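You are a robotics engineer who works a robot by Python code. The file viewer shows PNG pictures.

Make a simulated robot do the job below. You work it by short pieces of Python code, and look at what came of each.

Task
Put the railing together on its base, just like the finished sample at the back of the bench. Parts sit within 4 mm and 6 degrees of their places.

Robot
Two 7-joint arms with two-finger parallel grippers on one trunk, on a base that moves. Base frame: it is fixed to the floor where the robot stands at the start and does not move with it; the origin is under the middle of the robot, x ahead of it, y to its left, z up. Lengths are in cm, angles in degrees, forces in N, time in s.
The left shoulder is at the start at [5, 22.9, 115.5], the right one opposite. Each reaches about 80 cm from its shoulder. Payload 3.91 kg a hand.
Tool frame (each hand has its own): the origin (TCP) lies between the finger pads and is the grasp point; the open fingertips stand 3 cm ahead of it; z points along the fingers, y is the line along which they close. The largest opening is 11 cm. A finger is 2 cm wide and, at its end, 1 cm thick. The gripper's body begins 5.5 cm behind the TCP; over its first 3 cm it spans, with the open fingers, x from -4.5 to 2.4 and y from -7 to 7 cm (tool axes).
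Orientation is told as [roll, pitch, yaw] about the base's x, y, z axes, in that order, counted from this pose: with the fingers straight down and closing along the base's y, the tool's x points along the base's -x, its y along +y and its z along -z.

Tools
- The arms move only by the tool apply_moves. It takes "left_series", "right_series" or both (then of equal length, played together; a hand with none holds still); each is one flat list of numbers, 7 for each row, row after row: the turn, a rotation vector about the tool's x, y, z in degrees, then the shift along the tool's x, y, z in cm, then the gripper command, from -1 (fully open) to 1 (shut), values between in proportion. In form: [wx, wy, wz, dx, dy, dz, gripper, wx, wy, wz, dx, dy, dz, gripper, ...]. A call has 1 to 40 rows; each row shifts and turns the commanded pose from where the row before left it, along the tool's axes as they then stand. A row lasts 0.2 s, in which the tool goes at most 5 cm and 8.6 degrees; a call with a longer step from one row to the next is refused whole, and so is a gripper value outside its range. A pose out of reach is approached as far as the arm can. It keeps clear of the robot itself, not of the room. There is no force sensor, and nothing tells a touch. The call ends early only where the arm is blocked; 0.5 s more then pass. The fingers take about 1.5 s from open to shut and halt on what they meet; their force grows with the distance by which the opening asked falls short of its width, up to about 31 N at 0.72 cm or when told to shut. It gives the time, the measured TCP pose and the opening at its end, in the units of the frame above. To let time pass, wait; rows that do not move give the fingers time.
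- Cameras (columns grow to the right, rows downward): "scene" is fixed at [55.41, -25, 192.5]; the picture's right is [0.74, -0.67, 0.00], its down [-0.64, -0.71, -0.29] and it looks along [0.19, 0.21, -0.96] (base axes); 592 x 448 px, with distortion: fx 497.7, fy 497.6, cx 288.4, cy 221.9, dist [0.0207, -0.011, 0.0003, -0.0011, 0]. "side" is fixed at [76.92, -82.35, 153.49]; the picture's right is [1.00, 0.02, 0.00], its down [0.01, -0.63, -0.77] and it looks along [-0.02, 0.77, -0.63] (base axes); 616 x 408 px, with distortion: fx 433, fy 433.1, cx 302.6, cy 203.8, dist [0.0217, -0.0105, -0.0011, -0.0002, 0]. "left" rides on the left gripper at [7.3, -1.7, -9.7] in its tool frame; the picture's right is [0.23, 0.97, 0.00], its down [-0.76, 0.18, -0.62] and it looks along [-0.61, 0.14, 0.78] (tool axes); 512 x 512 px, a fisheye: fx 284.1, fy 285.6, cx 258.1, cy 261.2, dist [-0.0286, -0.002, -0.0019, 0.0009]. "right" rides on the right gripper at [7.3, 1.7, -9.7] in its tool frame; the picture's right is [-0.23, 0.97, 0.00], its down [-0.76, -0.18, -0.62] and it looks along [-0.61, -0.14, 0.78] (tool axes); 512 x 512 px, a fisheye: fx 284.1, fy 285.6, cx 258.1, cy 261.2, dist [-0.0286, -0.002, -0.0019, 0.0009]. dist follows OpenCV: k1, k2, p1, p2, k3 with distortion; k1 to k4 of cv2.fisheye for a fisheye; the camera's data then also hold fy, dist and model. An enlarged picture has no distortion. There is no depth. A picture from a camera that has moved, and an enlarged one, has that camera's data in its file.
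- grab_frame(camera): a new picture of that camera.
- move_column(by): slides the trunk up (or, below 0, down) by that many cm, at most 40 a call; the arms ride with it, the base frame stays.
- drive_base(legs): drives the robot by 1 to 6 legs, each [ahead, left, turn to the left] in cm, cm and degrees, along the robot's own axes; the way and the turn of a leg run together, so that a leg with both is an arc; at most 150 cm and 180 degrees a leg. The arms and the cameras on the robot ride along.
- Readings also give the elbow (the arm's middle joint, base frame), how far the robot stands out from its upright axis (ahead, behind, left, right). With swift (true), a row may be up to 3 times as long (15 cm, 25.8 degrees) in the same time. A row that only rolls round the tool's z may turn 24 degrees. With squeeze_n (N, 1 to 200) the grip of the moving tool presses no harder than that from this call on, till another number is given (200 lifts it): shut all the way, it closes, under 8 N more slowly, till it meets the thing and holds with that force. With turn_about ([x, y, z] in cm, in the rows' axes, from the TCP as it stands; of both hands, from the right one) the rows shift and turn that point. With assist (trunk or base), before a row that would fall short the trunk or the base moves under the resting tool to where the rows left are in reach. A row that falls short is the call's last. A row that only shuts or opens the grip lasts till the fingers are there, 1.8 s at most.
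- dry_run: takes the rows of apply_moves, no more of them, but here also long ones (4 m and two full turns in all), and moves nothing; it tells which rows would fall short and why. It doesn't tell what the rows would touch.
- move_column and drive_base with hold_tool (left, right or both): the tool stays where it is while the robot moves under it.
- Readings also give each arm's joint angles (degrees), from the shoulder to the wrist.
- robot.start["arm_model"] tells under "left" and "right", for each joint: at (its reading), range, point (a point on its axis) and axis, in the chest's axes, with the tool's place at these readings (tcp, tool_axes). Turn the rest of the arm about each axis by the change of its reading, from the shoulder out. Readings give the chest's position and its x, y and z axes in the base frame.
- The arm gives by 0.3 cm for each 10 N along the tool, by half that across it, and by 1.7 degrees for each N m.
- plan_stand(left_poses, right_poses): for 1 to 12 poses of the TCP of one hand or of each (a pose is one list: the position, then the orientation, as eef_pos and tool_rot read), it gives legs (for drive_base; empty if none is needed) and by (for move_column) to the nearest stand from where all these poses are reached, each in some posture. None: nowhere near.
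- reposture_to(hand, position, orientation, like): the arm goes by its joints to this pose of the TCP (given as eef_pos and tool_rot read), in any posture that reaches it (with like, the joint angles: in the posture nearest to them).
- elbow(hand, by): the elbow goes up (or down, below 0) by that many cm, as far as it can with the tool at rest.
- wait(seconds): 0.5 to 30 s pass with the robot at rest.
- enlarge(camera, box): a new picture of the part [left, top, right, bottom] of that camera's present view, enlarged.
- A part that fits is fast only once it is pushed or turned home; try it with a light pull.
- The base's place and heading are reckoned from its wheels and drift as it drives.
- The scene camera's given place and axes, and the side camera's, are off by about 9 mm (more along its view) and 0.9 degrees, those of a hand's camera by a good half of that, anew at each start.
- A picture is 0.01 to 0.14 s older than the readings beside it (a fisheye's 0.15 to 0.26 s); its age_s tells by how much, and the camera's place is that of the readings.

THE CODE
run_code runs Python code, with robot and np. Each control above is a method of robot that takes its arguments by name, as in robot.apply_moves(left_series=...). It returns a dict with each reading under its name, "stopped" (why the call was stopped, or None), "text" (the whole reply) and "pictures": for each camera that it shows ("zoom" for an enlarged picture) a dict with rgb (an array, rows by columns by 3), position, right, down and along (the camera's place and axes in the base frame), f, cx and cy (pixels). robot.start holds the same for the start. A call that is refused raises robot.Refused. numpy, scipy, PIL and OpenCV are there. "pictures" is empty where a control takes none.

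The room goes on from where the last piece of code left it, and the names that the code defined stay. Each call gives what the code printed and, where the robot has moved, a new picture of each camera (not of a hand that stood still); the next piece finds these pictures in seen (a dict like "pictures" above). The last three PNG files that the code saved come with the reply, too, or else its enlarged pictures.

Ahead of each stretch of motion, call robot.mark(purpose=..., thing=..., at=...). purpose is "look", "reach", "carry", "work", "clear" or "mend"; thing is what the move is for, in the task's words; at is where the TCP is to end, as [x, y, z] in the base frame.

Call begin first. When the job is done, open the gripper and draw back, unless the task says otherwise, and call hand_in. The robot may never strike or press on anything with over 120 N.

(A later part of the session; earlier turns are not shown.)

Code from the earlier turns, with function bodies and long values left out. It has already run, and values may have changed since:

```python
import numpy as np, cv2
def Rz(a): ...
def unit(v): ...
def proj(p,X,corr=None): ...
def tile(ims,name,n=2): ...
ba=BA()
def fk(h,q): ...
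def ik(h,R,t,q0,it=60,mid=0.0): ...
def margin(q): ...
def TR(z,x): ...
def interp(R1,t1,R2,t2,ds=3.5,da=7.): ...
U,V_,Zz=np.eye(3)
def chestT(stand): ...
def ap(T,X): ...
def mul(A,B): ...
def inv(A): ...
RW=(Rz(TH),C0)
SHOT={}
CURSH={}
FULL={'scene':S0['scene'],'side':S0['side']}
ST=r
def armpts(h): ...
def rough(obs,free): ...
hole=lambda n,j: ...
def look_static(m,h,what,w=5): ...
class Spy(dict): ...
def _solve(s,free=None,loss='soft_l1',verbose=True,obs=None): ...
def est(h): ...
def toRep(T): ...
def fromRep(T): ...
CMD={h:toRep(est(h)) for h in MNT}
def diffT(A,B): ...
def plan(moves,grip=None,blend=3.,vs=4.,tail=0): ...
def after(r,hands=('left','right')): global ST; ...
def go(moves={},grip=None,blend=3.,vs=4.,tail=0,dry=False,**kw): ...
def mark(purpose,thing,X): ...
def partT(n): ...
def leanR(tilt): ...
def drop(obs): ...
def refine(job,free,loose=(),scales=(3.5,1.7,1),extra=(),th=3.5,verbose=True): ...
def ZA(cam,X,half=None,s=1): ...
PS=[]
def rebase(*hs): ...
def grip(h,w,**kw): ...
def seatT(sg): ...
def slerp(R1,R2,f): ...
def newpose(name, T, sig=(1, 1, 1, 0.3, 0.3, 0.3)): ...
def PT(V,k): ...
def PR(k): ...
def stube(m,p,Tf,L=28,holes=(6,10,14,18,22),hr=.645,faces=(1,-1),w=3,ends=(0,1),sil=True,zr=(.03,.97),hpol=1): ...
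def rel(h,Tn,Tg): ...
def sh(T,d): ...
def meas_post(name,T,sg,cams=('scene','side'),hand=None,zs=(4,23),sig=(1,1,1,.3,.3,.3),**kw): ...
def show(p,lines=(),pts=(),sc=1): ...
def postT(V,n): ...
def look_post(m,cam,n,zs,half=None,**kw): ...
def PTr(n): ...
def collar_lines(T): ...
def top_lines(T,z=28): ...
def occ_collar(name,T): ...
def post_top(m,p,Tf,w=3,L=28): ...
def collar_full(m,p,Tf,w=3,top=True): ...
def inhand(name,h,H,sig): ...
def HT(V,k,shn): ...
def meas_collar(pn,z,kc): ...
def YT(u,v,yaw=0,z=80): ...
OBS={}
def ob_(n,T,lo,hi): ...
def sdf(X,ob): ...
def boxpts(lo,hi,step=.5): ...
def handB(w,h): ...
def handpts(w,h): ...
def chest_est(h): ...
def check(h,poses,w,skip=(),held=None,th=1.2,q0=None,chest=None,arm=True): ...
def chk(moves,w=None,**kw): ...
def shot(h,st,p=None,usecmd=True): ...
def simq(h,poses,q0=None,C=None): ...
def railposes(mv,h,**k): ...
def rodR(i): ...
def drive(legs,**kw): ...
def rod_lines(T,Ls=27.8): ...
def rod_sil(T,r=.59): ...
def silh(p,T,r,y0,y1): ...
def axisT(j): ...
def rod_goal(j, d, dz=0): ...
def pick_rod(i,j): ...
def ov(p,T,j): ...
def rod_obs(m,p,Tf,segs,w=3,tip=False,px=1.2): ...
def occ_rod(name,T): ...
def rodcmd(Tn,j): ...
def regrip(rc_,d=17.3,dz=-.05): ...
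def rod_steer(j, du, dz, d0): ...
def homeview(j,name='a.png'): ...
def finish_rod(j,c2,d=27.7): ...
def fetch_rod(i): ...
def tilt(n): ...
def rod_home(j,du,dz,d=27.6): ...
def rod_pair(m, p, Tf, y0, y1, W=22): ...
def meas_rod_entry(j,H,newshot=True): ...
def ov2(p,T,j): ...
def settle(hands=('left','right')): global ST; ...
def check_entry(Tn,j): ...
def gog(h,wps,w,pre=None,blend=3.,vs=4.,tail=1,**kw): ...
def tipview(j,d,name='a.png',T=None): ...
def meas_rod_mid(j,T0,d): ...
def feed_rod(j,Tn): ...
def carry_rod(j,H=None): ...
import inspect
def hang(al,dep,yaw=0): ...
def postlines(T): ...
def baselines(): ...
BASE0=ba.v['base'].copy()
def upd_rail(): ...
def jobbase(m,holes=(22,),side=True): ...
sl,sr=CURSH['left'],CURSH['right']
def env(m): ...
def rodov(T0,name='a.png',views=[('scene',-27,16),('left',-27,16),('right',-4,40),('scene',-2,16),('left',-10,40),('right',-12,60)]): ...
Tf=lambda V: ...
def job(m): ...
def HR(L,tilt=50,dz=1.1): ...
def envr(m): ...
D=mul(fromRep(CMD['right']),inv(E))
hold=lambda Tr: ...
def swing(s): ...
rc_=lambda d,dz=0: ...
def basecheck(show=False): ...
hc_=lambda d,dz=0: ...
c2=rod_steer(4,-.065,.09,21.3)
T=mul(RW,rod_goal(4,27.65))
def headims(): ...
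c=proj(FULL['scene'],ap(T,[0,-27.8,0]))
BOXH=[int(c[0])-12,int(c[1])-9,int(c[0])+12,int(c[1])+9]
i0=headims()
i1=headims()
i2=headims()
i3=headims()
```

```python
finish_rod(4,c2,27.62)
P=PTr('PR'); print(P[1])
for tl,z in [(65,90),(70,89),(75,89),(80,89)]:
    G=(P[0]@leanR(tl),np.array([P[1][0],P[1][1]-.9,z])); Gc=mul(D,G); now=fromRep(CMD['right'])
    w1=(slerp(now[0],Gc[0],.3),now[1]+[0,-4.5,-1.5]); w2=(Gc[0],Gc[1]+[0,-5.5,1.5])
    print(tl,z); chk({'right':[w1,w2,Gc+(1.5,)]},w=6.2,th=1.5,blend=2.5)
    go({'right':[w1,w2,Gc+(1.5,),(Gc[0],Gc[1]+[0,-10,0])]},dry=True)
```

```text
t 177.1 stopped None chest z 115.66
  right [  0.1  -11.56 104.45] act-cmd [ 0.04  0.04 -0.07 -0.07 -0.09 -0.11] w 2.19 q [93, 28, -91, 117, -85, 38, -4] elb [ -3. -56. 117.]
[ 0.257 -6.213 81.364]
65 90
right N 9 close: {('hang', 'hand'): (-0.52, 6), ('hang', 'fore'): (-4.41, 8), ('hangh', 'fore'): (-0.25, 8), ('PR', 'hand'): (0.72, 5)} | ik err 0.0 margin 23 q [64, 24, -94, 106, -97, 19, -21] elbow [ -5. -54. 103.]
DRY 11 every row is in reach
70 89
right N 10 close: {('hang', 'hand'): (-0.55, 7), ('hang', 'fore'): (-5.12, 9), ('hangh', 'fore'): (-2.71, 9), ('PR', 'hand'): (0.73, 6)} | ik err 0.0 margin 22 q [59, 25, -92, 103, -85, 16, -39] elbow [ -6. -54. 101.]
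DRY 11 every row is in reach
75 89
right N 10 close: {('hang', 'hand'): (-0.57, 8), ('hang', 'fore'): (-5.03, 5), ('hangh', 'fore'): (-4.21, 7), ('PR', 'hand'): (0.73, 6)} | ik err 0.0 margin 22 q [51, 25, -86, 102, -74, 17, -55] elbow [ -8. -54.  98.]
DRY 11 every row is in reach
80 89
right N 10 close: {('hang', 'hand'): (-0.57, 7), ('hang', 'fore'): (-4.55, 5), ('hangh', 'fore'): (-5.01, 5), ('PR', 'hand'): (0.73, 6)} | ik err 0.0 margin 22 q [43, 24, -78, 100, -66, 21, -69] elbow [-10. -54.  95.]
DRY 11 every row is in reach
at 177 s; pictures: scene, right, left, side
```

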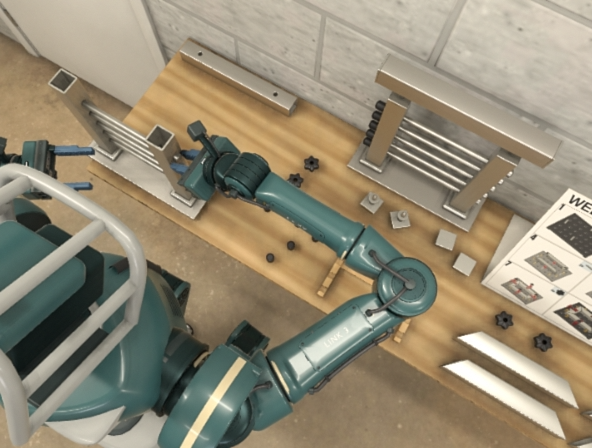

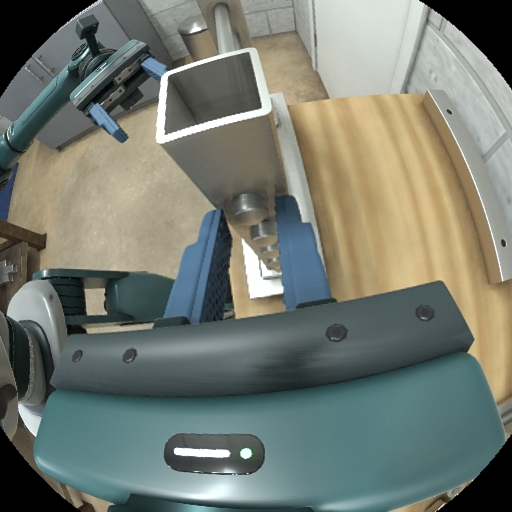

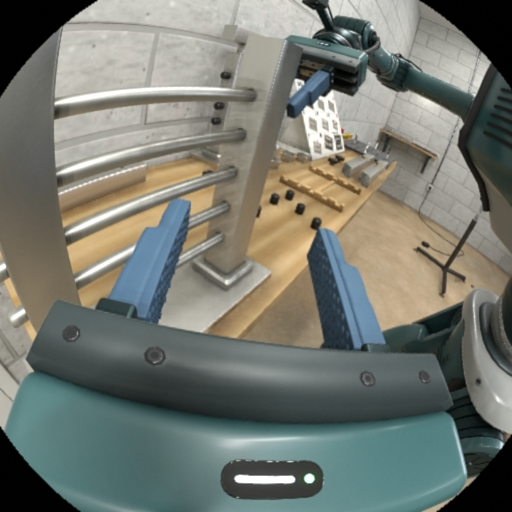

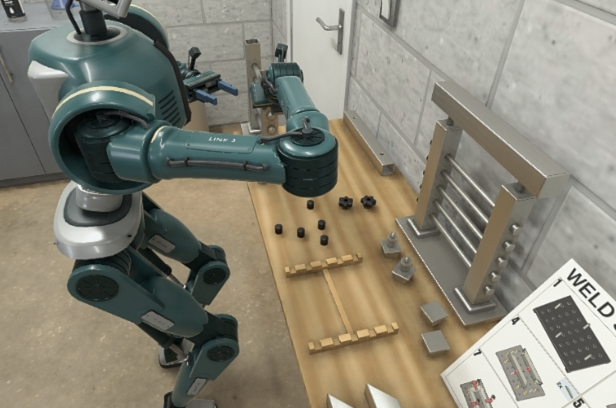

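```python
OBS.pop('hang'); OBS.pop('hangh')
G=(P[0]@leanR(68),np.array([P[1][0],P[1][1]-.8,88.5])); Gc=mul(D,G); now=fromRep(CMD['right'])
w1=(slerp(now[0],Gc[0],.2),now[1]+[0,-4.2,-.5]); w2=(Gc[0],Gc[1]+[0,-5.8,1.5])
chk({'right':[w1,w2,Gc+(1.5,)]},w=6.6,th=1.5,blend=2.5)
mark('mend','base',G[1]+[-.3,-4.6,0])
gog('right',[w1+(2.,),w2,Gc+(1.5,)],0,pre=6.6,blend=2.5)
assert 3.7<ST['right_gripper_width']<4.2
basecheck()
go({'right':[(Gc[0],Gc[1]+[-.25,-4.75,0],.6)]},tail=1)
b_old=ba.v['base'].copy(); ba.v['base']=BASE0+[0,0,.2]
m=refine(jobbase,['base'],scales=(7,4,2,1)); ba.show('base'); tile([m.img(p) for p in PS],'a.png',3); drop(m.new); print(ba.v['base']-BASE0)
```

```text
right N 10 close: {('PR', 'hand'): (0.93, 6)} | ik err 0.0 margin 23 q [60, 24, -93, 103, -89, 16, -33] elbow [ -5. -54. 101.]
t 180.8 stopped None chest z 115.46
  right [ 0.02 -7.23 88.66] act-cmd [ 0.07  0.03 -0.06 -0.15 -0.08 -0.11] w 3.97 q [64, 24, -98, 103, -86, 13, -33] elb [ -5. -54. 103.]
base moved [-0.02 -0.02 -0.1 ] n 18
t 183.1 stopped None chest z 115.33
  right [  0.06 -10.69  88.66] act-cmd [ 0.35  1.33 -0.06  0.62 -0.25 -0.47] w 3.95 q [60, 31, -94, 107, -80, 15, -43] elb [ -7. -57. 102.]
cost 73.8 n 48 it 3
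dropped ['sil1', 'end10', 'end11', 'end12', 'plate0', 'plate1']
base [-0.016  0.455  1.231] +- [0.005 0.006 0.024]
[0.061 0.327 1.111]
at 183 s; pictures: scene, right, left, side, a.png
```

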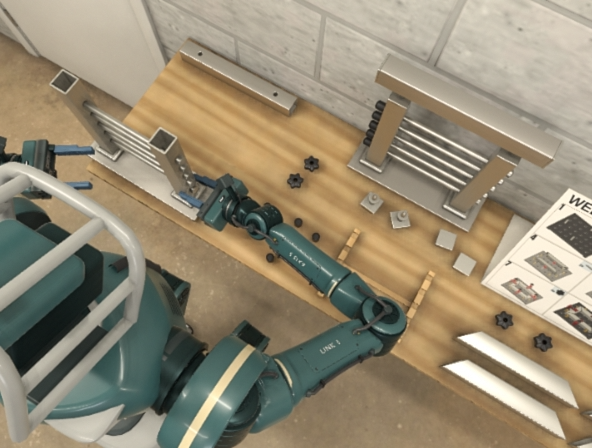

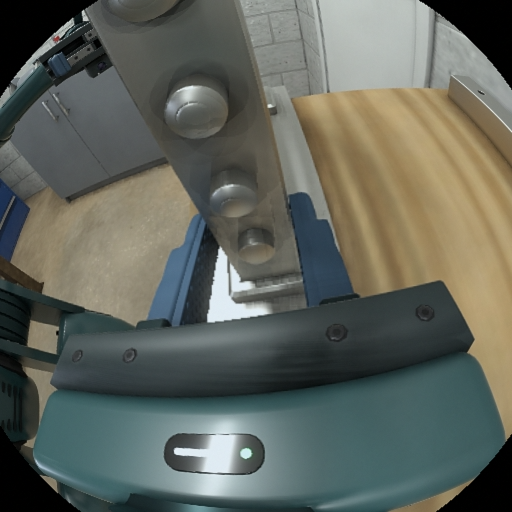

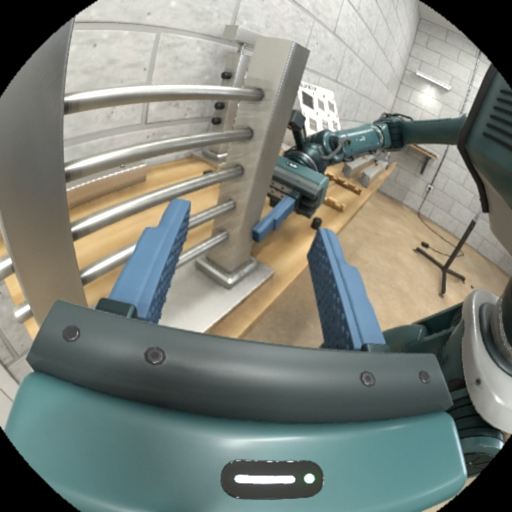

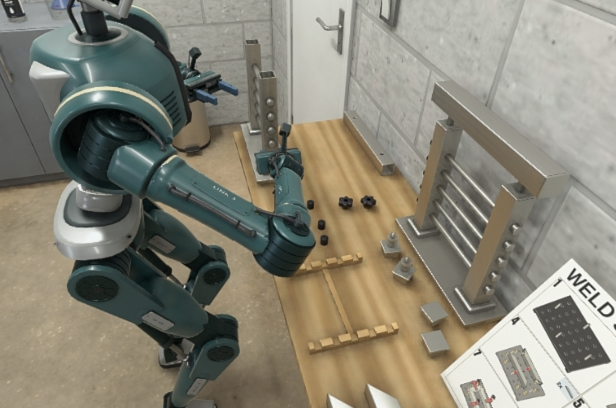

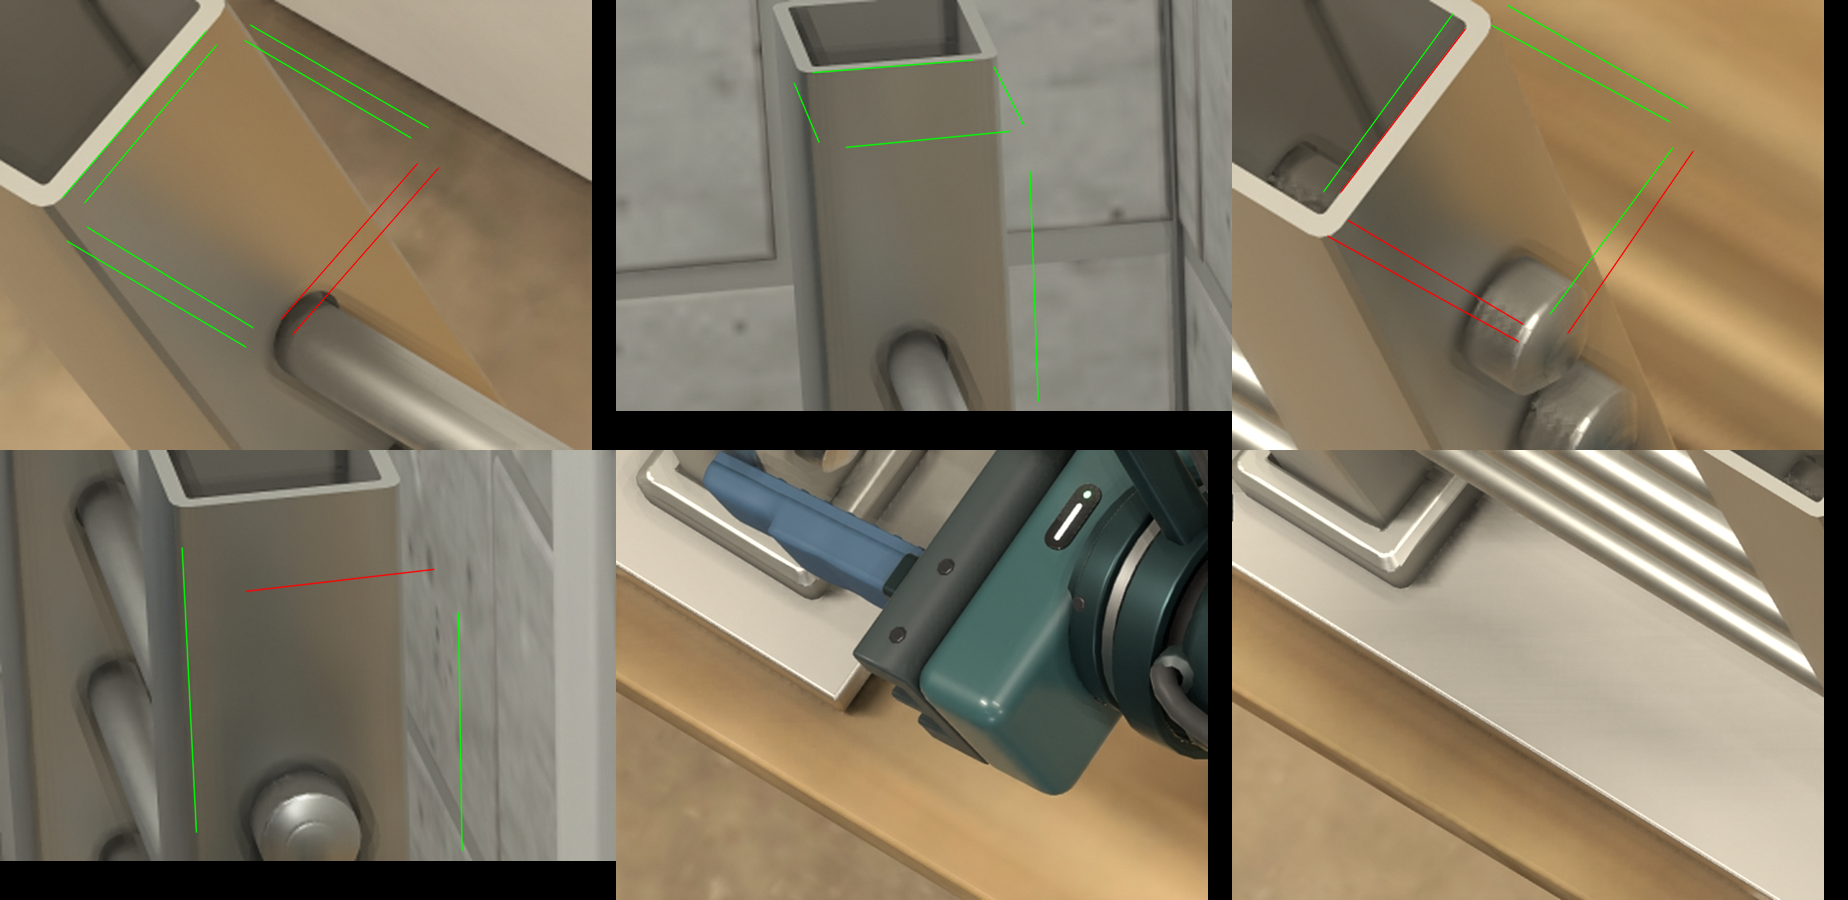

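```python
now=fromRep(CMD['right']); mark('clear','base',now[1]+[0,-2,0])
gog('right',[(now[0],now[1]+[.1,1.1,0],.6)],5.6)
ba.v['base']=b_old+[0,-.6,0]
m=refine(jobbase,['base'],scales=(7,4,2,1)); ba.show('base'); tile([m.img(p) for p in PS],'a.png',3); drop(m.new); print(ba.v['base']-BASE0)
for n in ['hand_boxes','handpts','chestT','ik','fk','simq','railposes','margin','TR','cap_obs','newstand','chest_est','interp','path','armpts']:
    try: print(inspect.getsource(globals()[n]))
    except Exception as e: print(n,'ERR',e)
```

```text
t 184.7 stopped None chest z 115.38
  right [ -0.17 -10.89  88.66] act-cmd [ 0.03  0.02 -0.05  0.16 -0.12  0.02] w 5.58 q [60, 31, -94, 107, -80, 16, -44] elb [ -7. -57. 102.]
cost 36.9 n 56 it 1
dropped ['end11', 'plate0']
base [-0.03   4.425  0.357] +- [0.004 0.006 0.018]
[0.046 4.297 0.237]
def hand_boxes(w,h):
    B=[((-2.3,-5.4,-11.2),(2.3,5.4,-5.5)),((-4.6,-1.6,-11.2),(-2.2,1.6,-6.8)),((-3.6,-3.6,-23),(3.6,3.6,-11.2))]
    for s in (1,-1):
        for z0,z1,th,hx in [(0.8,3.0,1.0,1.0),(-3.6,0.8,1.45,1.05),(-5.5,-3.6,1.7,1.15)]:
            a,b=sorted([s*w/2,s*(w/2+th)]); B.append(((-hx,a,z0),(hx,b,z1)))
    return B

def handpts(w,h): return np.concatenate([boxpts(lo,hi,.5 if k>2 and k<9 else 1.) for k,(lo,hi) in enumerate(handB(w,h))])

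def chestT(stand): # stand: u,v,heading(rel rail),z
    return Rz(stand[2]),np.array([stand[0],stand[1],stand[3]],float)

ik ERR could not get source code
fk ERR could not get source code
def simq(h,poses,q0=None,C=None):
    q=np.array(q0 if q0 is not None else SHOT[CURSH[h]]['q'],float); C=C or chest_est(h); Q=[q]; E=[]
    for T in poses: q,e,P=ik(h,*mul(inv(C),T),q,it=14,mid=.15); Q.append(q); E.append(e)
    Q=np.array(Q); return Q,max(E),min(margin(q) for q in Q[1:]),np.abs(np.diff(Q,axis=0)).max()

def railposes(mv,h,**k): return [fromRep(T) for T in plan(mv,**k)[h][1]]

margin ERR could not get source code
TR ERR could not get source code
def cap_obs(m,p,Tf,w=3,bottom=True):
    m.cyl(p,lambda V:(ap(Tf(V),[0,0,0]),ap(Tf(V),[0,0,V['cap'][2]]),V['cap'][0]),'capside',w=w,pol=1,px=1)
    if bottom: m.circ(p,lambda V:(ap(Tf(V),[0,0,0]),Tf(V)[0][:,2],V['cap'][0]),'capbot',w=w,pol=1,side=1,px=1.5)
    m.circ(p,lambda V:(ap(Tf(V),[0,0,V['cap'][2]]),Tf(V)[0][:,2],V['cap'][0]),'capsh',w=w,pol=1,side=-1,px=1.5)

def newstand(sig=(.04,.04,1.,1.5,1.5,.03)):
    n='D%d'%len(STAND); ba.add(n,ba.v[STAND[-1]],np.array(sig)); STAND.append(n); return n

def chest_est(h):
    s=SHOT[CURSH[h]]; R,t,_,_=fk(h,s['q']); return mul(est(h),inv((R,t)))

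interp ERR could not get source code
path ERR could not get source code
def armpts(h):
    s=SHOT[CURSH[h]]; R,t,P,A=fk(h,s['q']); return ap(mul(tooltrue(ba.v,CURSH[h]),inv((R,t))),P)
at 185 s; pictures: scene, right, left, side, a.png
```

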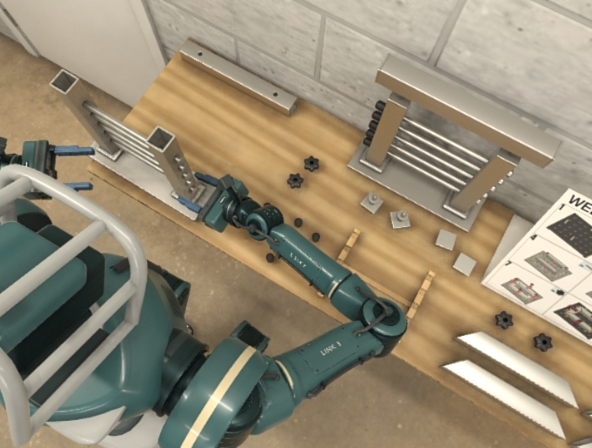

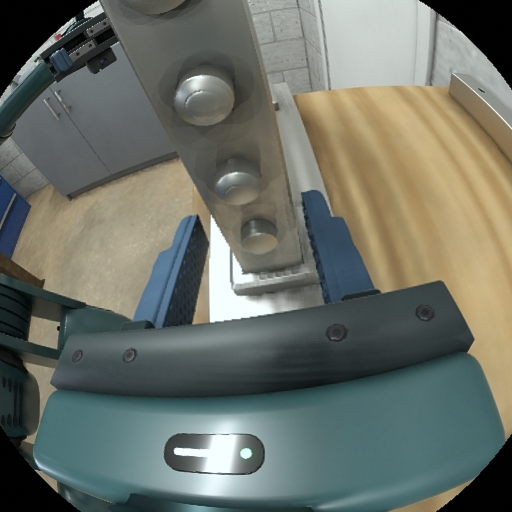

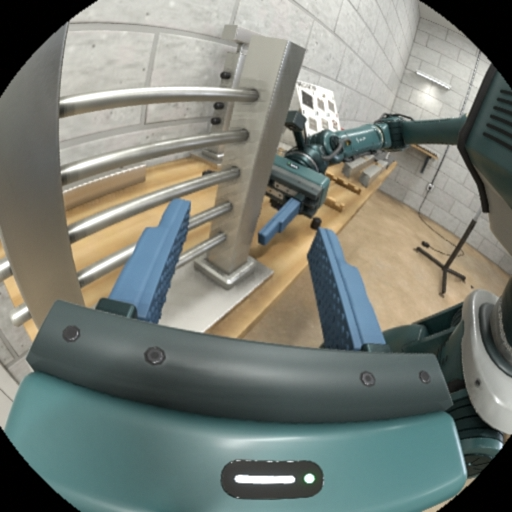

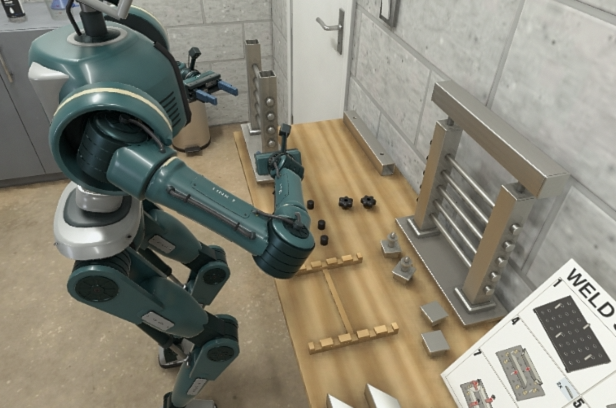

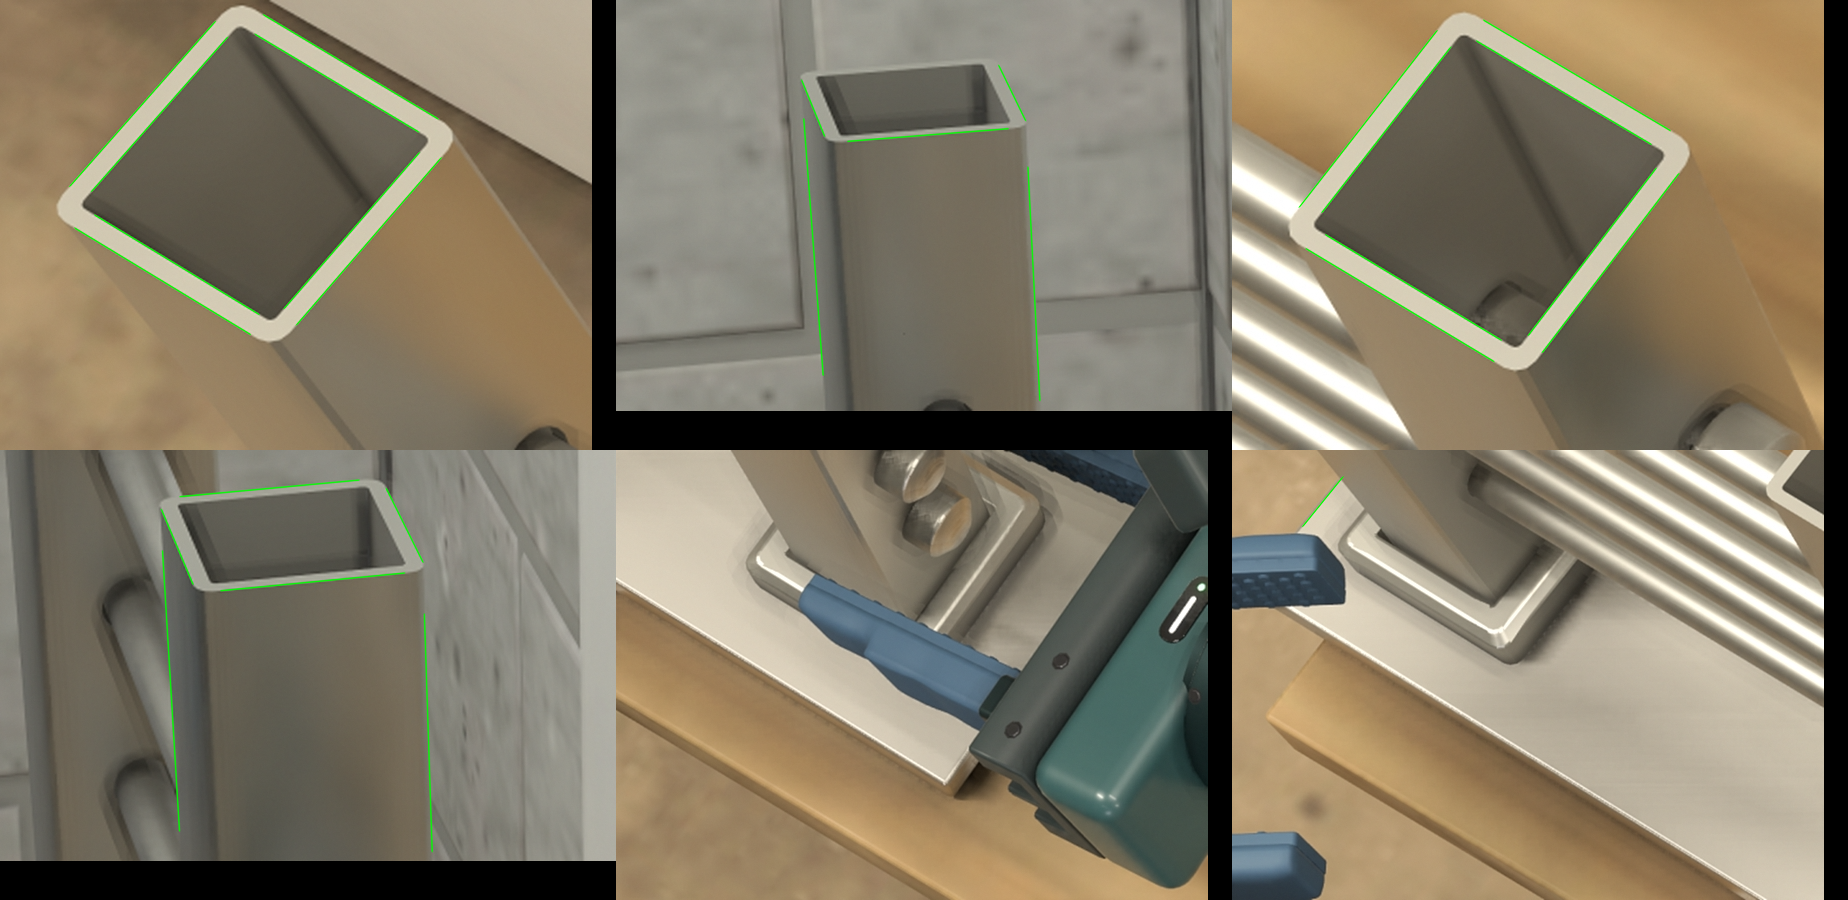

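```python
BASE1=ba.v['base'].copy(); ba.v['base']=BASE0.copy(); upd_rail()
print('q now',SHOT[CURSH['left']]['q'],SHOT[CURSH['right']]['q'],chest_est('left'))
print({h:[ (j['range']) for j in robot.start['arm_model'][h]['joints']] if 'joints' in robot.start['arm_model'][h] else robot.start['arm_model'][h].keys() for h in ('left',)})
def HC(phi,cz=.4,cx=0.):
    # cap frame (origin: centre of opening, z to its top) in the tool frame
    a=np.radians(phi); up=np.array([np.sin(a),0,-np.cos(a)]); fw=np.array([np.cos(a),0,np.sin(a)])
    corner=np.array([-1.,0,3.]); o=corner-up*cz-fw*cx
    return (np.stack([fw,np.cross(up,fw),up],1),o)
def pickT(i,phi,al,**k): return mul((Rz(al),partT('C%d'%i)[1]),inv(HC(phi,**k)))
def capGoal(j,psi,gap=0.):
    A=axisT(j); n=A[0]@np.array([np.cos(np.radians(psi)),0,-np.sin(np.radians(psi))]); up=A[0][:,1]
    return (np.stack([n,np.cross(up,n),up],1),ap(A,[0,24+gap,0]))
def placeT(j,phi,psi,gap=0.,**k): return mul(capGoal(j,psi,gap),inv(HC(phi,**k)))
print(pickT(2,50,-30),placeT(0,50,30))
def armclear(P,names=('PL','PR','bench','wall')):
    Y1=np.linspace(P[3],P[5],8); Y2=np.linspace(P[1],P[3],6)
    return min(min(sdf(Y1,OBS[n]).min()-4.8,sdf(Y2,OBS[n]).min()-5.5) for n in names)
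def evalpose(h,C,T,q,HP,skip=()):
    q,e,P=ik(h,*mul(inv(C),T),q,it=30,mid=.15); P=ap(C,P); X=ap(T,HP)
    hc=min(sdf(X,OBS[n]).min() for n in ('PL','PR','base','PRc','PLc') if n not in skip)
    return q,e,margin(q),armclear(P),hc,P
import time; t0=time.time()
HPl=handpts(2.,'left')[::3]; qL=np.array(SHOT[CURSH['left']]['q'],float)
for stand in [(-45,-10,0,112),(-42,-14,0,112),(-40,-14,0,112),(-45,-14,0,108)]:
    C=chestT(stand); print(stand)
    for i in (2,3,4,0):
        for al in (-45,-30,-15):
            q=qL.copy()
            for T in (pickT(0,50,-30),pickT(i,50,al)): q,e,mg,ac,hc,P=evalpose('left',C,T,q,HPl)
            print('  C%d'%i,al,np.round(q).astype(int),'e %.1f mg %.0f arm %.1f hand %.1f'%(e,mg,ac,hc),P[3].round(0))
print(time.time()-t0)
```

```text
q now [-49.3, 23.0, 43.6, 130.5, 132.9, -68.5, 96.4] [60.2, 30.7, -93.6, 107.1, -79.8, 16.0, -43.7] (array([[ 1.   ,  0.004, -0.002],
       [-0.004,  1.   ,  0.   ],
       [ 0.002, -0.   ,  1.   ]]), array([-35.677, -19.806, 115.637]))
{'left': dict_keys(['at', 'range', 'point', 'axis', 'slides', 'tcp', 'tool_axes'])}
(array([[ 0.557, -0.5  ,  0.663],
       [-0.321, -0.866, -0.383],
       [ 0.766,  0.   , -0.643]]), array([  5.5  , -36.496,  83.069])) (array([[ 0.555,  0.5  ,  0.665],
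       [ 0.767,  0.001, -0.642],
       [-0.321,  0.866, -0.383]]), array([-1.507, 16.26 , 88.192]))
(-45, -10, 0, 112)
  C2 -45 [ 33 -22 -42  64  16 -49 171] e 4.1 mg 1 arm 2.0 hand 11.8 [-23.   0.  89.]
  C2 -30 [ 26 -22 -38  69  10 -46 171] e 8.5 mg 1 arm 2.0 hand 13.0 [-26.   0.  87.]
  C2 -15 [ 21 -22 -35  73   7 -41 171] e 13.0 mg 1 arm 2.0 hand 14.8 [-28.   0.  86.]
  C3 -45 [ 28 -22 -35  72   8 -56 171] e 1.6 mg 1 arm 0.6 hand 6.7 [-25.   0.  88.]
  C3 -30 [ 22 -22 -33  77   3 -52 171] e 6.1 mg 1 arm 0.4 hand 8.6 [-28.   0.  86.]
  C3 -15 [ 17 -22 -31  80   0 -47 171] e 10.6 mg 1 arm 0.1 hand 9.7 [-30.   0.  85.]
  C4 -45 [ 18 -21 -26  87   4 -65 162] e 0.0 mg 2 arm -2.4 hand -1.1 [-29.   1.  85.]
  C4 -30 [ 14 -22 -28  90  -6 -61 171] e 2.5 mg 1 arm -0.4 hand 0.6 [-31.   0.  85.]
  C4 -15 [  9 -22 -26  93  -8 -56 171] e 7.2 mg 1 arm 0.8 hand 3.0 [-34.   0.  84.]
  C0 -45 [  7 -22 -42  95  -5 -63 171] e 1.4 mg 1 arm 8.2 hand 7.1 [-35.   0.  84.]
  C0 -30 [ -1 -22 -40  99 -11 -56 171] e 5.7 mg 1 arm 9.5 hand 7.8 [-39.   0.  84.]
  C0 -15 [ -7 -22 -39 101 -13 -50 171] e 10.2 mg 1 arm 10.5 hand 9.5 [-42.   0.  84.]
(-42, -14, 0, 112)
  C2 -45 [ 22 -22 -38  79   5 -58 171] e 2.4 mg 1 arm 4.3 hand 11.8 [-25.  -4.  86.]
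  C2 -30 [ 15 -22 -36  83   0 -53 171] e 6.8 mg 1 arm 4.5 hand 13.0 [-28.  -4.  85.]
  C2 -15 [ 10 -22 -34  86  -3 -47 171] e 11.3 mg 1 arm 4.3 hand 14.8 [-31.  -4.  84.]
  C3 -45 [ 18 -22 -33  85   0 -63 170] e 0.0 mg 1 arm 2.5 hand 6.7 [-27.  -4.  86.]
  C3 -30 [ 12 -22 -32  89  -5 -58 171] e 4.4 mg 1 arm 2.5 hand 8.6 [-29.  -4.  85.]
  C3 -15 [  7 -22 -30  92  -7 -53 171] e 8.9 mg 1 arm 2.2 hand 9.7 [-32.  -4.  84.]
  C4 -45 [ 11 -18 -25 100   5 -70 158] e 0.0 mg 5 arm -2.4 hand -1.1 [-30.  -2.  84.]
  C4 -30 [  6 -22 -28 100 -11 -65 171] e 0.8 mg 1 arm 0.5 hand 0.6 [-32.  -4.  84.]
  C4 -15 [  1 -22 -26 103 -13 -60 171] e 5.5 mg 1 arm 1.4 hand 3.0 [-34.  -4.  84.]
  C0 -45 [ -3 -22 -41 105 -11 -67 168] e 0.0 mg 1 arm 9.2 hand 7.1 [-37.  -4.  84.]
  C0 -30 [-10 -22 -41 108 -18 -60 171] e 3.8 mg 1 arm 10.8 hand 7.8 [-40.  -4.  84.]
  C0 -15 [-16 -22 -40 110 -20 -52 171] e 8.2 mg 1 arm 11.6 hand 9.5 [-43.  -4.  84.]
(-40, -14, 0, 112)
  C2 -45 [ 18 -22 -39  83   3 -59 171] e 2.4 mg 1 arm 4.3 hand 11.8 [-25.  -4.  86.]
  C2 -30 [ 11 -22 -37  87  -2 -53 171] e 6.8 mg 1 arm 4.5 hand 13.0 [-28.  -4.  85.]
  C2 -15 [  5 -22 -36  90  -5 -48 171] e 11.3 mg 1 arm 4.4 hand 14.8 [-31.  -4.  84.]
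  C3 -45 [ 14 -22 -35  89  -2 -64 171] e 0.0 mg 1 arm 2.5 hand 6.7 [-26.  -4.  85.]
  C3 -30 [  8 -22 -34  93  -7 -59 171] e 4.4 mg 1 arm 2.5 hand 8.6 [-29.  -4.  84.]
  C3 -15 [  3 -22 -32  96  -9 -53 171] e 8.9 mg 1 arm 2.3 hand 9.7 [-32.  -4.  84.]
  C4 -45 [  7 -18 -26 103   4 -71 158] e 0.0 mg 5 arm -2.4 hand -1.1 [-30.  -2.  83.]
  C4 -30 [  2 -22 -29 104 -12 -66 171] e 0.8 mg 1 arm 0.5 hand 0.6 [-32.  -4.  84.]
  C4 -15 [ -3 -22 -28 106 -15 -60 171] e 5.4 mg 1 arm 1.5 hand 3.0 [-35.  -4.  84.]
  C0 -45 [ -7 -22 -43 108 -13 -67 168] e 0.0 mg 1 arm 9.2 hand 7.1 [-37.  -4.  84.]
  C0 -30 [-14 -22 -43 110 -20 -59 171] e 3.7 mg 1 arm 10.9 hand 7.8 [-41.  -4.  84.]
  C0 -15 [-21 -22 -42 112 -23 -51 171] e 8.1 mg 1 arm 11.8 hand 9.5 [-44.  -4.  85.]
(-45, -14, 0, 108)
  C2 -45 [ 30 -22 -37  76  10 -61 171] e 2.8 mg 1 arm 4.0 hand 11.8 [-24.  -4.  84.]
  C2 -30 [ 24 -22 -35  81   5 -57 171] e 7.2 mg 1 arm 4.0 hand 13.0 [-27.  -4.  83.]
  C2 -15 [ 18 -22 -33  85   1 -52 171] e 11.7 mg 1 arm 4.0 hand 14.8 [-30.  -4.  82.]
  C3 -45 [ 27 -22 -32  83   5 -67 171] e 0.3 mg 1 arm 2.1 hand 6.7 [-26.  -4.  83.]
  C3 -30 [ 21 -22 -30  87   0 -62 171] e 4.8 mg 1 arm 2.1 hand 8.6 [-28.  -4.  82.]
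  C3 -15 [ 16 -22 -29  90  -4 -58 171] e 9.4 mg 1 arm 1.9 hand 9.7 [-31.  -4.  81.]
  C4 -45 [ 19 -19 -23  97   7 -75 161] e 0.0 mg 4 arm -2.4 hand -1.1 [-29.  -2.  81.]
  C4 -30 [ 15 -22 -26  99  -7 -71 171] e 1.3 mg 1 arm 0.2 hand 0.6 [-31.  -4.  81.]
  C4 -15 [ 10 -22 -25 101 -11 -66 171] e 5.9 mg 1 arm 1.3 hand 3.0 [-33.  -3.  80.]
  C0 -45 [  7 -22 -40 105  -6 -74 171] e 0.3 mg 1 arm 9.0 hand 7.1 [-35.  -4.  80.]
  C0 -30 [ -1 -22 -40 108 -13 -66 171] e 4.5 mg 1 arm 10.5 hand 7.8 [-39.  -4.  80.]
  C0 -15 [ -7 -22 -39 111 -17 -59 171] e 8.9 mg 1 arm 11.2 hand 9.5 [-42.  -4.  80.]
3.9731638431549072
at 185 s; pictures: none, as the robot has not moved
```

```python
am=robot.start['arm_model']['left']; print(am['range'],am['at']); print(am['point'],am['axis'],am['tcp'])
rng=np.random.default_rng(0); RG=np.array(am['range'],float)
def allsol(h,C,T,n=30):
    S=[]; RGh=np.array(robot.start['arm_model'][h]['range'],float)
    for k in range(n):
        q=RGh[:,0]+(RGh[:,1]-RGh[:,0])*(.15+.7*rng.random(7))
        q,e,P=ik(h,*mul(inv(C),T),q,it=80,mid=.15)
        if e<.1 and not any(np.abs(q-s[0]).max()<25 for s in S): S.append((q,ap(C,P)))
    return S
C=chestT((-42,-14,0,112))
for nm,T in [('C2',pickT(2,50,-30)),('C4',pickT(4,50,-20)),('p0',placeT(0,50,30)),('p4',placeT(4,50,30))]:
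    print(nm)
    for q,P in allsol('left',C,T): print('  ',np.round(q).astype(int),'mg %.0f arm %.1f'%(margin(q),armclear(P)),P[3].round(0))
```

```text
[[-66.0, 170.0], [-23.0, 147.0], [-147.0, 147.0], [2.0, 144.0], [-164.0, 164.0], [-115.0, 115.0], [-172.0, 172.0]] [92.21, 55.35, -67.38, 122.38, 104.78, -109.72, 69.87]
[[5.0, 16.46, 0.0], [5.0, 22.9, 0.0], [10.28, 30.55, 0.2], [24.1, 47.35, 1.51], [28.97, 39.7, 5.23], [35.58, 21.67, 12.12], [35.58, 21.67, 6.62]] [[0.0, -1.0, 0.0], [-0.0386, 0.0, 0.9993], [-0.5681, -0.8227, -0.022], [0.3519, -0.2187, -0.9101], [-0.3241, 0.8837, -0.3376], [-0.9389, -0.3443, 0.0001], [0.0, 0.0002, 1.0]] [35.58, 21.67, -6.88]
C2
   [  65  -12  -94   74   18  -62 -108] mg 11 arm 2.0 [-10.   0.  99.]
   [  80  -15 -112   74 -150   56   89] mg 8 arm 0.9 [ -8.  -1. 106.]
C4
   [  71    7 -102   98   18  -71  -92] mg 30 arm 0.2 [ -8.  11. 102.]
   [  87    2 -118   98 -154   65  105] mg 10 arm -1.4 [ -6.   8. 109.]
   [  44    6  -74   98    2  -76 -120] mg 29 arm 2.5 [-15.  10.  90.]
   [ 12 -16 -39  98 159  69  18] mg 5 arm 3.5 [-29.  -1.  83.]
p0
   [ 109    6  142  119  -66 -101  119] mg 5 arm 4.5 [ -7.  13. 120.]
   [-34  65  15 119 -65  27  50] mg 25 arm 14.6 [-42.  37. 100.]
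   [-19  36  22 119 -90  58  60] mg 25 arm 14.6 [-43.  28.  88.]
   [ 22  93 -59 119  26  15 -28] mg 25 arm 14.6 [-36.  40. 113.]
   [ -11   96  -29  119 -140  -17  139] mg 24 arm 14.6 [-35.  40. 114.]
   [ 63  93 -99 119  16  14 -20] mg 25 arm 14.6 [-37.  40. 112.]
   [109   6 142 119 114 100 -61] mg 5 arm 4.7 [ -7.  13. 121.]
   [ -4  95 -35 119  36  17 -37] mg 25 arm 14.6 [-35.  40. 114.]
   [ -12   23   28  119   82  -73 -121] mg 25 arm 14.5 [-41.  22.  84.]
   [ -33  108  -15  119 -114  -28  119] mg 25 arm 14.6 [-30.  39. 119.]
   [ -25   47   18  119   97  -45 -121] mg 25 arm 14.6 [-44.  32.  93.]
p4
   [ 32 111 -44 129  -6  19  27] mg 15 arm 14.8 [-41.  38. 121.]
   [-16  59  34 129 -80  57  86] mg 15 arm 14.8 [-39.  36.  97.]
   [140  -1 132 129 -82 -94 136] mg 15 arm 13.6 [-16.  10. 135.]
   [  92  103  -93  129  127  -29 -111] mg 15 arm 14.8 [-42.  40. 112.]
   [ -1  44  31 129  91 -75 -92] mg 15 arm 14.8 [-35.  31.  90.]
   [140  -1 132 129  98  94 -44] mg 15 arm 13.5 [-16.  10. 135.]
   [  8 125 -32 129  46  26 -20] mg 15 arm 14.8 [-38.  35. 129.]
at 185 s; pictures: none, as the robot has not moved
```

```python
def cyc_wps(i,j,phi,al,psi,um=-11.):
    Pk=pickT(i,phi,al); Pl=placeT(j,phi,psi,3.5); zmid=max(91,Pl[1][2]-3)
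    up=(Pk[0],Pk[1]+[-1,0,6.])
    m1=(slerp(Pk[0],Pl[0],.2),np.array([um+1,min(-17,Pk[1][1]+9),max(90,zmid-4)]))
    m2=(slerp(Pk[0],Pl[0],.8),np.array([um,15.,zmid]))
    return [Pk,up,m1,m2,(Pl[0],Pl[1]+[-1.5,2,0]),placeT(j,phi,psi,0)]
def dense(w,cm=5,dg=10):
    out=[]
    for a_,b_ in zip(w[:-1],w[1:]): out+=list(interp(a_[0],a_[1],b_[0],b_[1],cm,dg))
    return out
def simcycle(stand,phi,als,psi,order,q0,show=False,ncyc=None):
    C=chestT(stand); q=np.array(q0,float); R=dict(e=0,mg=99,arm=99,hand=99,step=0,body=99); prev=None
    for n,(i,j) in enumerate(order):
        w=cyc_wps(i,j,phi,als[i],psi); seq=w
        if prev is None:
            q,e,P=ik('left',*mul(inv(C),w[0]),q,it=80,mid=.15)
        else: seq=[prev[-1],prev[-2],prev[-3],w[2],w[1]]+w
        for T in dense(seq):
            q2,e,P=ik('left',*mul(inv(C),T),q,it=14,mid=.15); R['step']=max(R['step'],np.abs(q2-q).max()); q=q2
            R['body']=min(R['body'],min(np.hypot(max(p_[0]-2,0),max(abs(p_[1])-8,0)) for p_ in np.linspace(P[3],P[5],5)))
            P=ap(C,P); R['e']=max(R['e'],e); R['mg']=min(R['mg'],margin(q)); R['arm']=min(R['arm'],armclear(P,('PL','PR','bench')))
            R['hand']=min(R['hand'],sdf(ap(T,HPl),OBS['PR']).min())
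            if show and (np.allclose(T[1],w[0][1]) or np.allclose(T[1],w[-1][1])): print('   ',i,j,np.round(q).astype(int),P[3].round(0))
        prev=w
    return {k:round(float(v),1) for k,v in R.items()}
t0=time.time(); als={0:-35,1:-35,2:-35,3:-30,4:-15}
for stand in [(-46,-14,0,112),(-50,-14,0,112),(-54,-14,0,112),(-48,-18,0,112),(-50,-10,-10,112),(-50,-14,0,106)]:
    for psi in (10,45):
        print(stand,psi,simcycle(stand,50,als,psi,[(2,4),(4,0)],[65,-12,-94,74,18,-62,-108]))
print(time.time()-t0)
```

```text
(-46, -14, 0, 112) 10 {'e': 3.5, 'mg': 1.0, 'arm': 2.9, 'hand': 2.0, 'step': 64.9, 'body': 20.4}
(-46, -14, 0, 112) 45 {'e': 2.6, 'mg': 1.0, 'arm': 2.9, 'hand': 2.0, 'step': 47.9, 'body': 21.3}
(-50, -14, 0, 112) 10 {'e': 0.2, 'mg': 1.0, 'arm': 3.5, 'hand': 2.0, 'step': 77.6, 'body': 24.4}
(-50, -14, 0, 112) 45 {'e': 0.0, 'mg': 2.4, 'arm': 3.4, 'hand': 2.0, 'step': 33.5, 'body': 25.3}
(-54, -14, 0, 112) 10 {'e': 22.2, 'mg': 1.0, 'arm': 6.7, 'hand': 2.0, 'step': 88.8, 'body': 29.5}
(-54, -14, 0, 112) 45 {'e': 0.0, 'mg': 5.8, 'arm': 4.0, 'hand': 2.0, 'step': 26.7, 'body': 29.3}
(-48, -18, 0, 112) 10 {'e': 1.8, 'mg': 1.0, 'arm': 3.1, 'hand': 2.0, 'step': 98.9, 'body': 22.4}
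(-48, -18, 0, 112) 45 {'e': 1.1, 'mg': 1.0, 'arm': 3.1, 'hand': 2.0, 'step': 34.8, 'body': 23.3}
(-50, -10, -10, 112) 10 {'e': 3.5, 'mg': 1.0, 'arm': 2.9, 'hand': 2.0, 'step': 41.9, 'body': 23.1}
(-50, -10, -10, 112) 45 {'e': 2.5, 'mg': 1.0, 'arm': 2.8, 'hand': 2.0, 'step': 24.7, 'body': 24.7}
(-50, -14, 0, 106) 10 {'e': 1.3, 'mg': 1.0, 'arm': 3.1, 'hand': 2.0, 'step': 46.5, 'body': 24.4}
(-50, -14, 0, 106) 45 {'e': 0.0, 'mg': 2.0, 'arm': 3.1, 'hand': 2.0, 'step': 23.5, 'body': 25.3}
11.704514980316162
at 185 s; pictures: none, as the robot has not moved
```

```python
t0=time.time()
for stand in [(-54,-14,0,112),(-57,-14,0,110),(-54,-18,0,110),(-57,-18,0,108),(-54,-20,8,110)]:
    for phi,psi in ((50,45),(50,60),(43,55)):
        print(stand,phi,psi,simcycle(stand,phi,als,psi,[(2,4),(4,0)],[65,-12,-94,74,18,-62,-108]))
print(simcycle((-55,-16,0,110),50,als,55,[(0,0),(4,1),(1,2),(3,3),(2,4)],[65,-12,-94,74,18,-62,-108],show=True))
print(time.time()-t0)
```

```text
(-54, -14, 0, 112) 50 45 {'e': 0.0, 'mg': 5.8, 'arm': 4.0, 'hand': 2.0, 'step': 26.7, 'body': 29.3}
(-54, -14, 0, 112) 50 60 {'e': 0.0, 'mg': 5.8, 'arm': 3.9, 'hand': 2.1, 'step': 18.3, 'body': 29.8}
(-54, -14, 0, 112) 43 55 {'e': 0.0, 'mg': 1.0, 'arm': 2.7, 'hand': 1.7, 'step': 21.2, 'body': 30.0}
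(-57, -14, 0, 110) 50 45 {'e': 0.0, 'mg': 1.4, 'arm': 4.3, 'hand': 2.0, 'step': 22.2, 'body': 30.2}
(-57, -14, 0, 110) 50 60 {'e': 0.0, 'mg': 1.4, 'arm': 4.3, 'hand': 2.1, 'step': 21.7, 'body': 30.2}
(-57, -14, 0, 110) 43 55 {'e': 1.4, 'mg': 1.0, 'arm': 3.1, 'hand': 1.7, 'step': 20.8, 'body': 30.5}
(-54, -18, 0, 110) 50 45 {'e': 0.0, 'mg': 9.9, 'arm': 3.9, 'hand': 2.0, 'step': 24.5, 'body': 29.3}
(-54, -18, 0, 110) 50 60 {'e': 0.0, 'mg': 12.6, 'arm': 3.9, 'hand': 2.1, 'step': 16.5, 'body': 29.8}
(-54, -18, 0, 110) 43 55 {'e': 0.0, 'mg': 11.8, 'arm': 2.6, 'hand': 1.7, 'step': 17.3, 'body': 31.4}
(-57, -18, 0, 108) 50 45 {'e': 0.0, 'mg': 12.5, 'arm': 4.3, 'hand': 2.0, 'step': 19.6, 'body': 32.2}
(-57, -18, 0, 108) 50 60 {'e': 0.0, 'mg': 12.5, 'arm': 4.2, 'hand': 2.1, 'step': 17.0, 'body': 32.6}
(-57, -18, 0, 108) 43 55 {'e': 0.0, 'mg': 7.9, 'arm': 3.0, 'hand': 1.7, 'step': 19.5, 'body': 32.5}
(-54, -20, 8, 110) 50 45 {'e': 0.0, 'mg': 7.1, 'arm': 4.4, 'hand': 2.0, 'step': 18.1, 'body': 30.1}
(-54, -20, 8, 110) 50 60 {'e': 0.0, 'mg': 7.1, 'arm': 4.4, 'hand': 2.1, 'step': 16.8, 'body': 30.5}
(-54, -20, 8, 110) 43 55 {'e': 0.0, 'mg': 2.9, 'arm': 3.1, 'hand': 1.7, 'step': 18.9, 'body': 30.8}
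    0 0 [  57   68  -63   87  119  -49 -104] [-39.  35. 104.]
    4 1 [  71    5  -91   73   25  -58 -108] [-21.   7. 100.]
    4 1 [ 58  69 -57  89 116 -54 -98] [-39.  35. 104.]
    1 2 [  71   -2  -93   71   31  -48 -122] [-21.   4. 100.]
    1 2 [ 63  70 -58  90 116 -58 -94] [-38.  35. 105.]
    3 3 [  73   -6  -93   57   37  -43 -125] [-21.   2. 101.]
    3 3 [ 68  69 -57  90 115 -62 -90] [-38.  35. 106.]
    2 4 [  74  -15  -96   45   45  -37 -132] [-22.  -3. 102.]
    2 4 [ 74  68 -56  89 115 -67 -87] [-37.  35. 107.]
{'e': 0.0, 'mg': 8.0, 'arm': 4.0, 'hand': 2.0, 'step': 20.1, 'body': 30.6}
17.9269962310791
at 185 s; pictures: none, as the robot has not moved
```

```python
for stand in [(-54,-19.8,0,115.5),(-53,-18,0,115.5),(-54,-19,0,111)]:
    print(stand,simcycle(stand,50,als,55,[(0,0),(4,1),(1,2),(3,3),(2,4)],[65,-12,-94,74,18,-62,-108],show=stand[1]==-18))
stand=(-53.5,-18.5,0,113); C=chestT(stand)
def pushT(v,z=84.6,phi=45,psi=32,u=0.):
    n=np.array([np.cos(np.radians(psi)),0,-np.sin(np.radians(psi))]); return mul((np.stack([n,np.cross(V_,n),V_],1),np.array([u,v,z])),inv(HC(phi,cz=0)))
qp=check('left',[placeT(0,50,55,3),pushT(19),pushT(13.2)],0,q0=[57,68,-63,87,119,-49,-104],chest=C,th=2.5)
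def backT(j,gap=0.,zdir=(.3,.9,-.3)):
    A=axisT(j); z=unit(np.array(zdir)); R=TR(z,Zz); return (R,ap(A,[0,-3.0-gap,0])-3.05*z)
for j in (0,4): check('right',dense([est('right'),backT(j,8),backT(j,0)]),0,chest=C,th=1.5)
print(robot.start['arm_model']['right']['range'])
```

```text
(-54, -19.8, 0, 115.5) {'e': 0.0, 'mg': 13.4, 'arm': 4.3, 'hand': 2.0, 'step': 24.2, 'body': 29.3}
    0 0 [  50   70  -65   85  126  -44 -115] [-38.  33. 108.]
    4 1 [  61    8  -87   75   15  -57 -109] [-21.   7. 100.]
    4 1 [  47   71  -55   88  120  -50 -108] [-39.  34. 108.]
    1 2 [  61    2  -90   74   21  -47 -122] [-21.   4. 100.]
    1 2 [  53   73  -57   91  120  -52 -103] [-39.  34. 110.]
    3 3 [  65   -2  -91   61   26  -42 -122] [-20.   2. 102.]
    3 3 [ 58  74 -56  92 119 -56 -99] [-39.  34. 111.]
    2 4 [  67  -11  -95   51   32  -36 -126] [-20.  -3. 103.]
    2 4 [ 63  74 -55  92 118 -61 -94] [-39.  34. 112.]
(-53, -18, 0, 115.5) {'e': 0.0, 'mg': 11.5, 'arm': 4.1, 'hand': 2.0, 'step': 26.2, 'body': 28.4}
(-54, -19, 0, 111) {'e': 0.0, 'mg': 12.8, 'arm': 4.0, 'hand': 2.0, 'step': 21.0, 'body': 29.6}
left N 3 close: {('rodin0', 'hand'): (0.11, 2), ('base', 'hand'): (1.63, 2), ('PL', 'hand'): (0.05, 2), ('PLc', 'hand'): (0.44, 2)} | ik err 0.0 margin 12 q [23, 65, -37, 83, 140, -40, -151] elbow [-42.  32. 100.]
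right N 5 close: {('PR', 'hand'): (-0.62, 0), ('rodin0', 'hand'): (-0.13, 0), ('headin0', 'hand'): (-0.46, 0), ('headin1', 'hand'): (1.33, 0)} | ik err 0.0 margin 50 q [56, 33, -76, 88, -62, 21, -60] elbow [-26. -57.  98.]
right N 7 close: {('PR', 'hand'): (-1.85, 0), ('rodin1', 'hand'): (-0.42, 0), ('headin1', 'hand'): (-0.39, 0), ('headin2', 'hand'): (-0.36, 1), ('rodin2', 'hand'): (0.39, 1), ('rodin4', 'hand'): (0.69, 6), ('headin4', 'hand'): (-0.21, 6)} | ik err 0.0 margin 43 q [79, 38, -81, 99, -71, 24, -29] elbow [-23. -59. 108.]
[[-66.0, 170.0], [-23.0, 147.0], [-147.0, 147.0], [2.0, 144.0], [-164.0, 164.0], [-115.0, 115.0], [-172.0, 172.0]]
at 185 s; pictures: none, as the robot has not moved
```

```python
stand=(-53.7,-19.6,0,115.5); C=chestT(stand)
for phi,psi in [(45,10),(45,20),(40,20),(35,20),(35,10),(40,0)]:
    print(phi,psi,end=' '); qp=check('left',dense([placeT(0,50,55,6),pushT(21,84.6,phi,psi),pushT(13.2,84.6,phi,psi)]),0,q0=[60,70,-70,85,126,-44,-105],chest=C,th=1.5)
def jpath(h,q0,q1,C,n=12):
    out=[]
    for s in np.linspace(0,1,n):
        R,t,P,_=fk(h,np.array(q0)*(1-s)+np.array(q1)*s); out.append((mul(C,(R,t)),ap(C,P)))
    return out
Tpre=pushT(24,88,40,20,u=-8); qq=check('left',dense([placeT(0,50,55,6),Tpre]),0,q0=[60,70,-70,85,126,-44,-105],chest=C)
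for T_,P_ in jpath('left',qL,qq,C): print(T_[1].round(0),T_[0][:,2].round(2),P_[3].round(0))
```

```text
45 10 left N 7 close: {('bench', 'hand'): (0.49, 6), ('PL', 'hand'): (0.05, 6), ('PLc', 'hand'): (0.68, 6), ('rodin0', 'hand'): (0.68, 6)} | ik err 1.5 margin 1 q [15, 15, 32, 73, 86, -81, -168] elbow [-39.  12.  87.]
45 20 left N 6 close: {('PL', 'hand'): (0.05, 5), ('PLc', 'hand'): (0.55, 5), ('rodin0', 'hand'): (0.43, 5)} | ik err 0.0 margin 2 q [8, 41, 0, 76, 115, -56, -159] elbow [-43.  24.  93.]
40 20 left N 6 close: {('PL', 'hand'): (0.05, 5), ('PLc', 'hand'): (0.5, 5), ('rodin0', 'hand'): (0.39, 5)} | ik err 0.0 margin 1 q [13, 37, 3, 69, 112, -67, -161] elbow [-41.  22.  92.]
35 20 left N 6 close: {('PL', 'hand'): (0.05, 5), ('PLc', 'hand'): (0.39, 5), ('rodin0', 'hand'): (0.41, 5)} | ik err 0.2 margin 1 q [21, 24, 22, 62, 91, -87, -162] elbow [-37.  17.  90.]
35 10 left N 7 close: {('bench', 'hand'): (0.95, 6), ('PL', 'hand'): (0.05, 6), ('PLc', 'hand'): (0.6, 6), ('rodin0', 'hand'): (0.67, 6)} | ik err 3.2 margin 1 q [21, 20, 28, 62, 90, -89, -171] elbow [-37.  15.  89.]
40 0 left N 8 close: {('bench', 'hand'): (0.35, 7), ('PL', 'hand'): (0.05, 7), ('PLc', 'hand'): (0.8, 7), ('rodin0', 'hand'): (0.93, 7)} | ik err 6.6 margin 1 q [17, 10, 39, 69, 83, -89, -171] elbow [-38.  10.  87.]
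left N 4 close: {} | ik err 0.0 margin 2 q [-2, 56, 6, 68, 136, -72, -170] elbow [-47.  29.  98.]
[-29.   9.  98.] [ 0.57 -0.82 -0.  ] [-69.  17.  96.]
[-27.  11.  97.] [ 0.56 -0.83  0.02] [-67.  18.  95.]
[-25.  12.  95.] [ 0.55 -0.83  0.02] [-65.  19.  94.]
[-23.  13.  94.] [ 0.55 -0.84  0.02] [-63.  21.  94.]
[-21.  14.  93.] [ 0.54 -0.84  0.02] [-60.  22.  94.]
[-19.  15.  91.] [ 0.54 -0.84 -0.  ] [-58.  23.  94.]
[-17.  16.  90.] [ 0.54 -0.84 -0.03] [-56.  24.  94.]
[-15.  18.  90.] [ 0.54 -0.84 -0.06] [-54.  25.  94.]
[-13.  20.  89.] [ 0.55 -0.83 -0.09] [-52.  26.  95.]
[-12.  22.  88.] [ 0.56 -0.82 -0.13] [-50.  27.  96.]
[-10.  24.  88.] [ 0.58 -0.8  -0.17] [-49.  28.  97.]
[-9. 27. 88.] [ 0.6  -0.77 -0.22] [-47.  29.  98.]
at 185 s; pictures: none, as the robot has not moved
```

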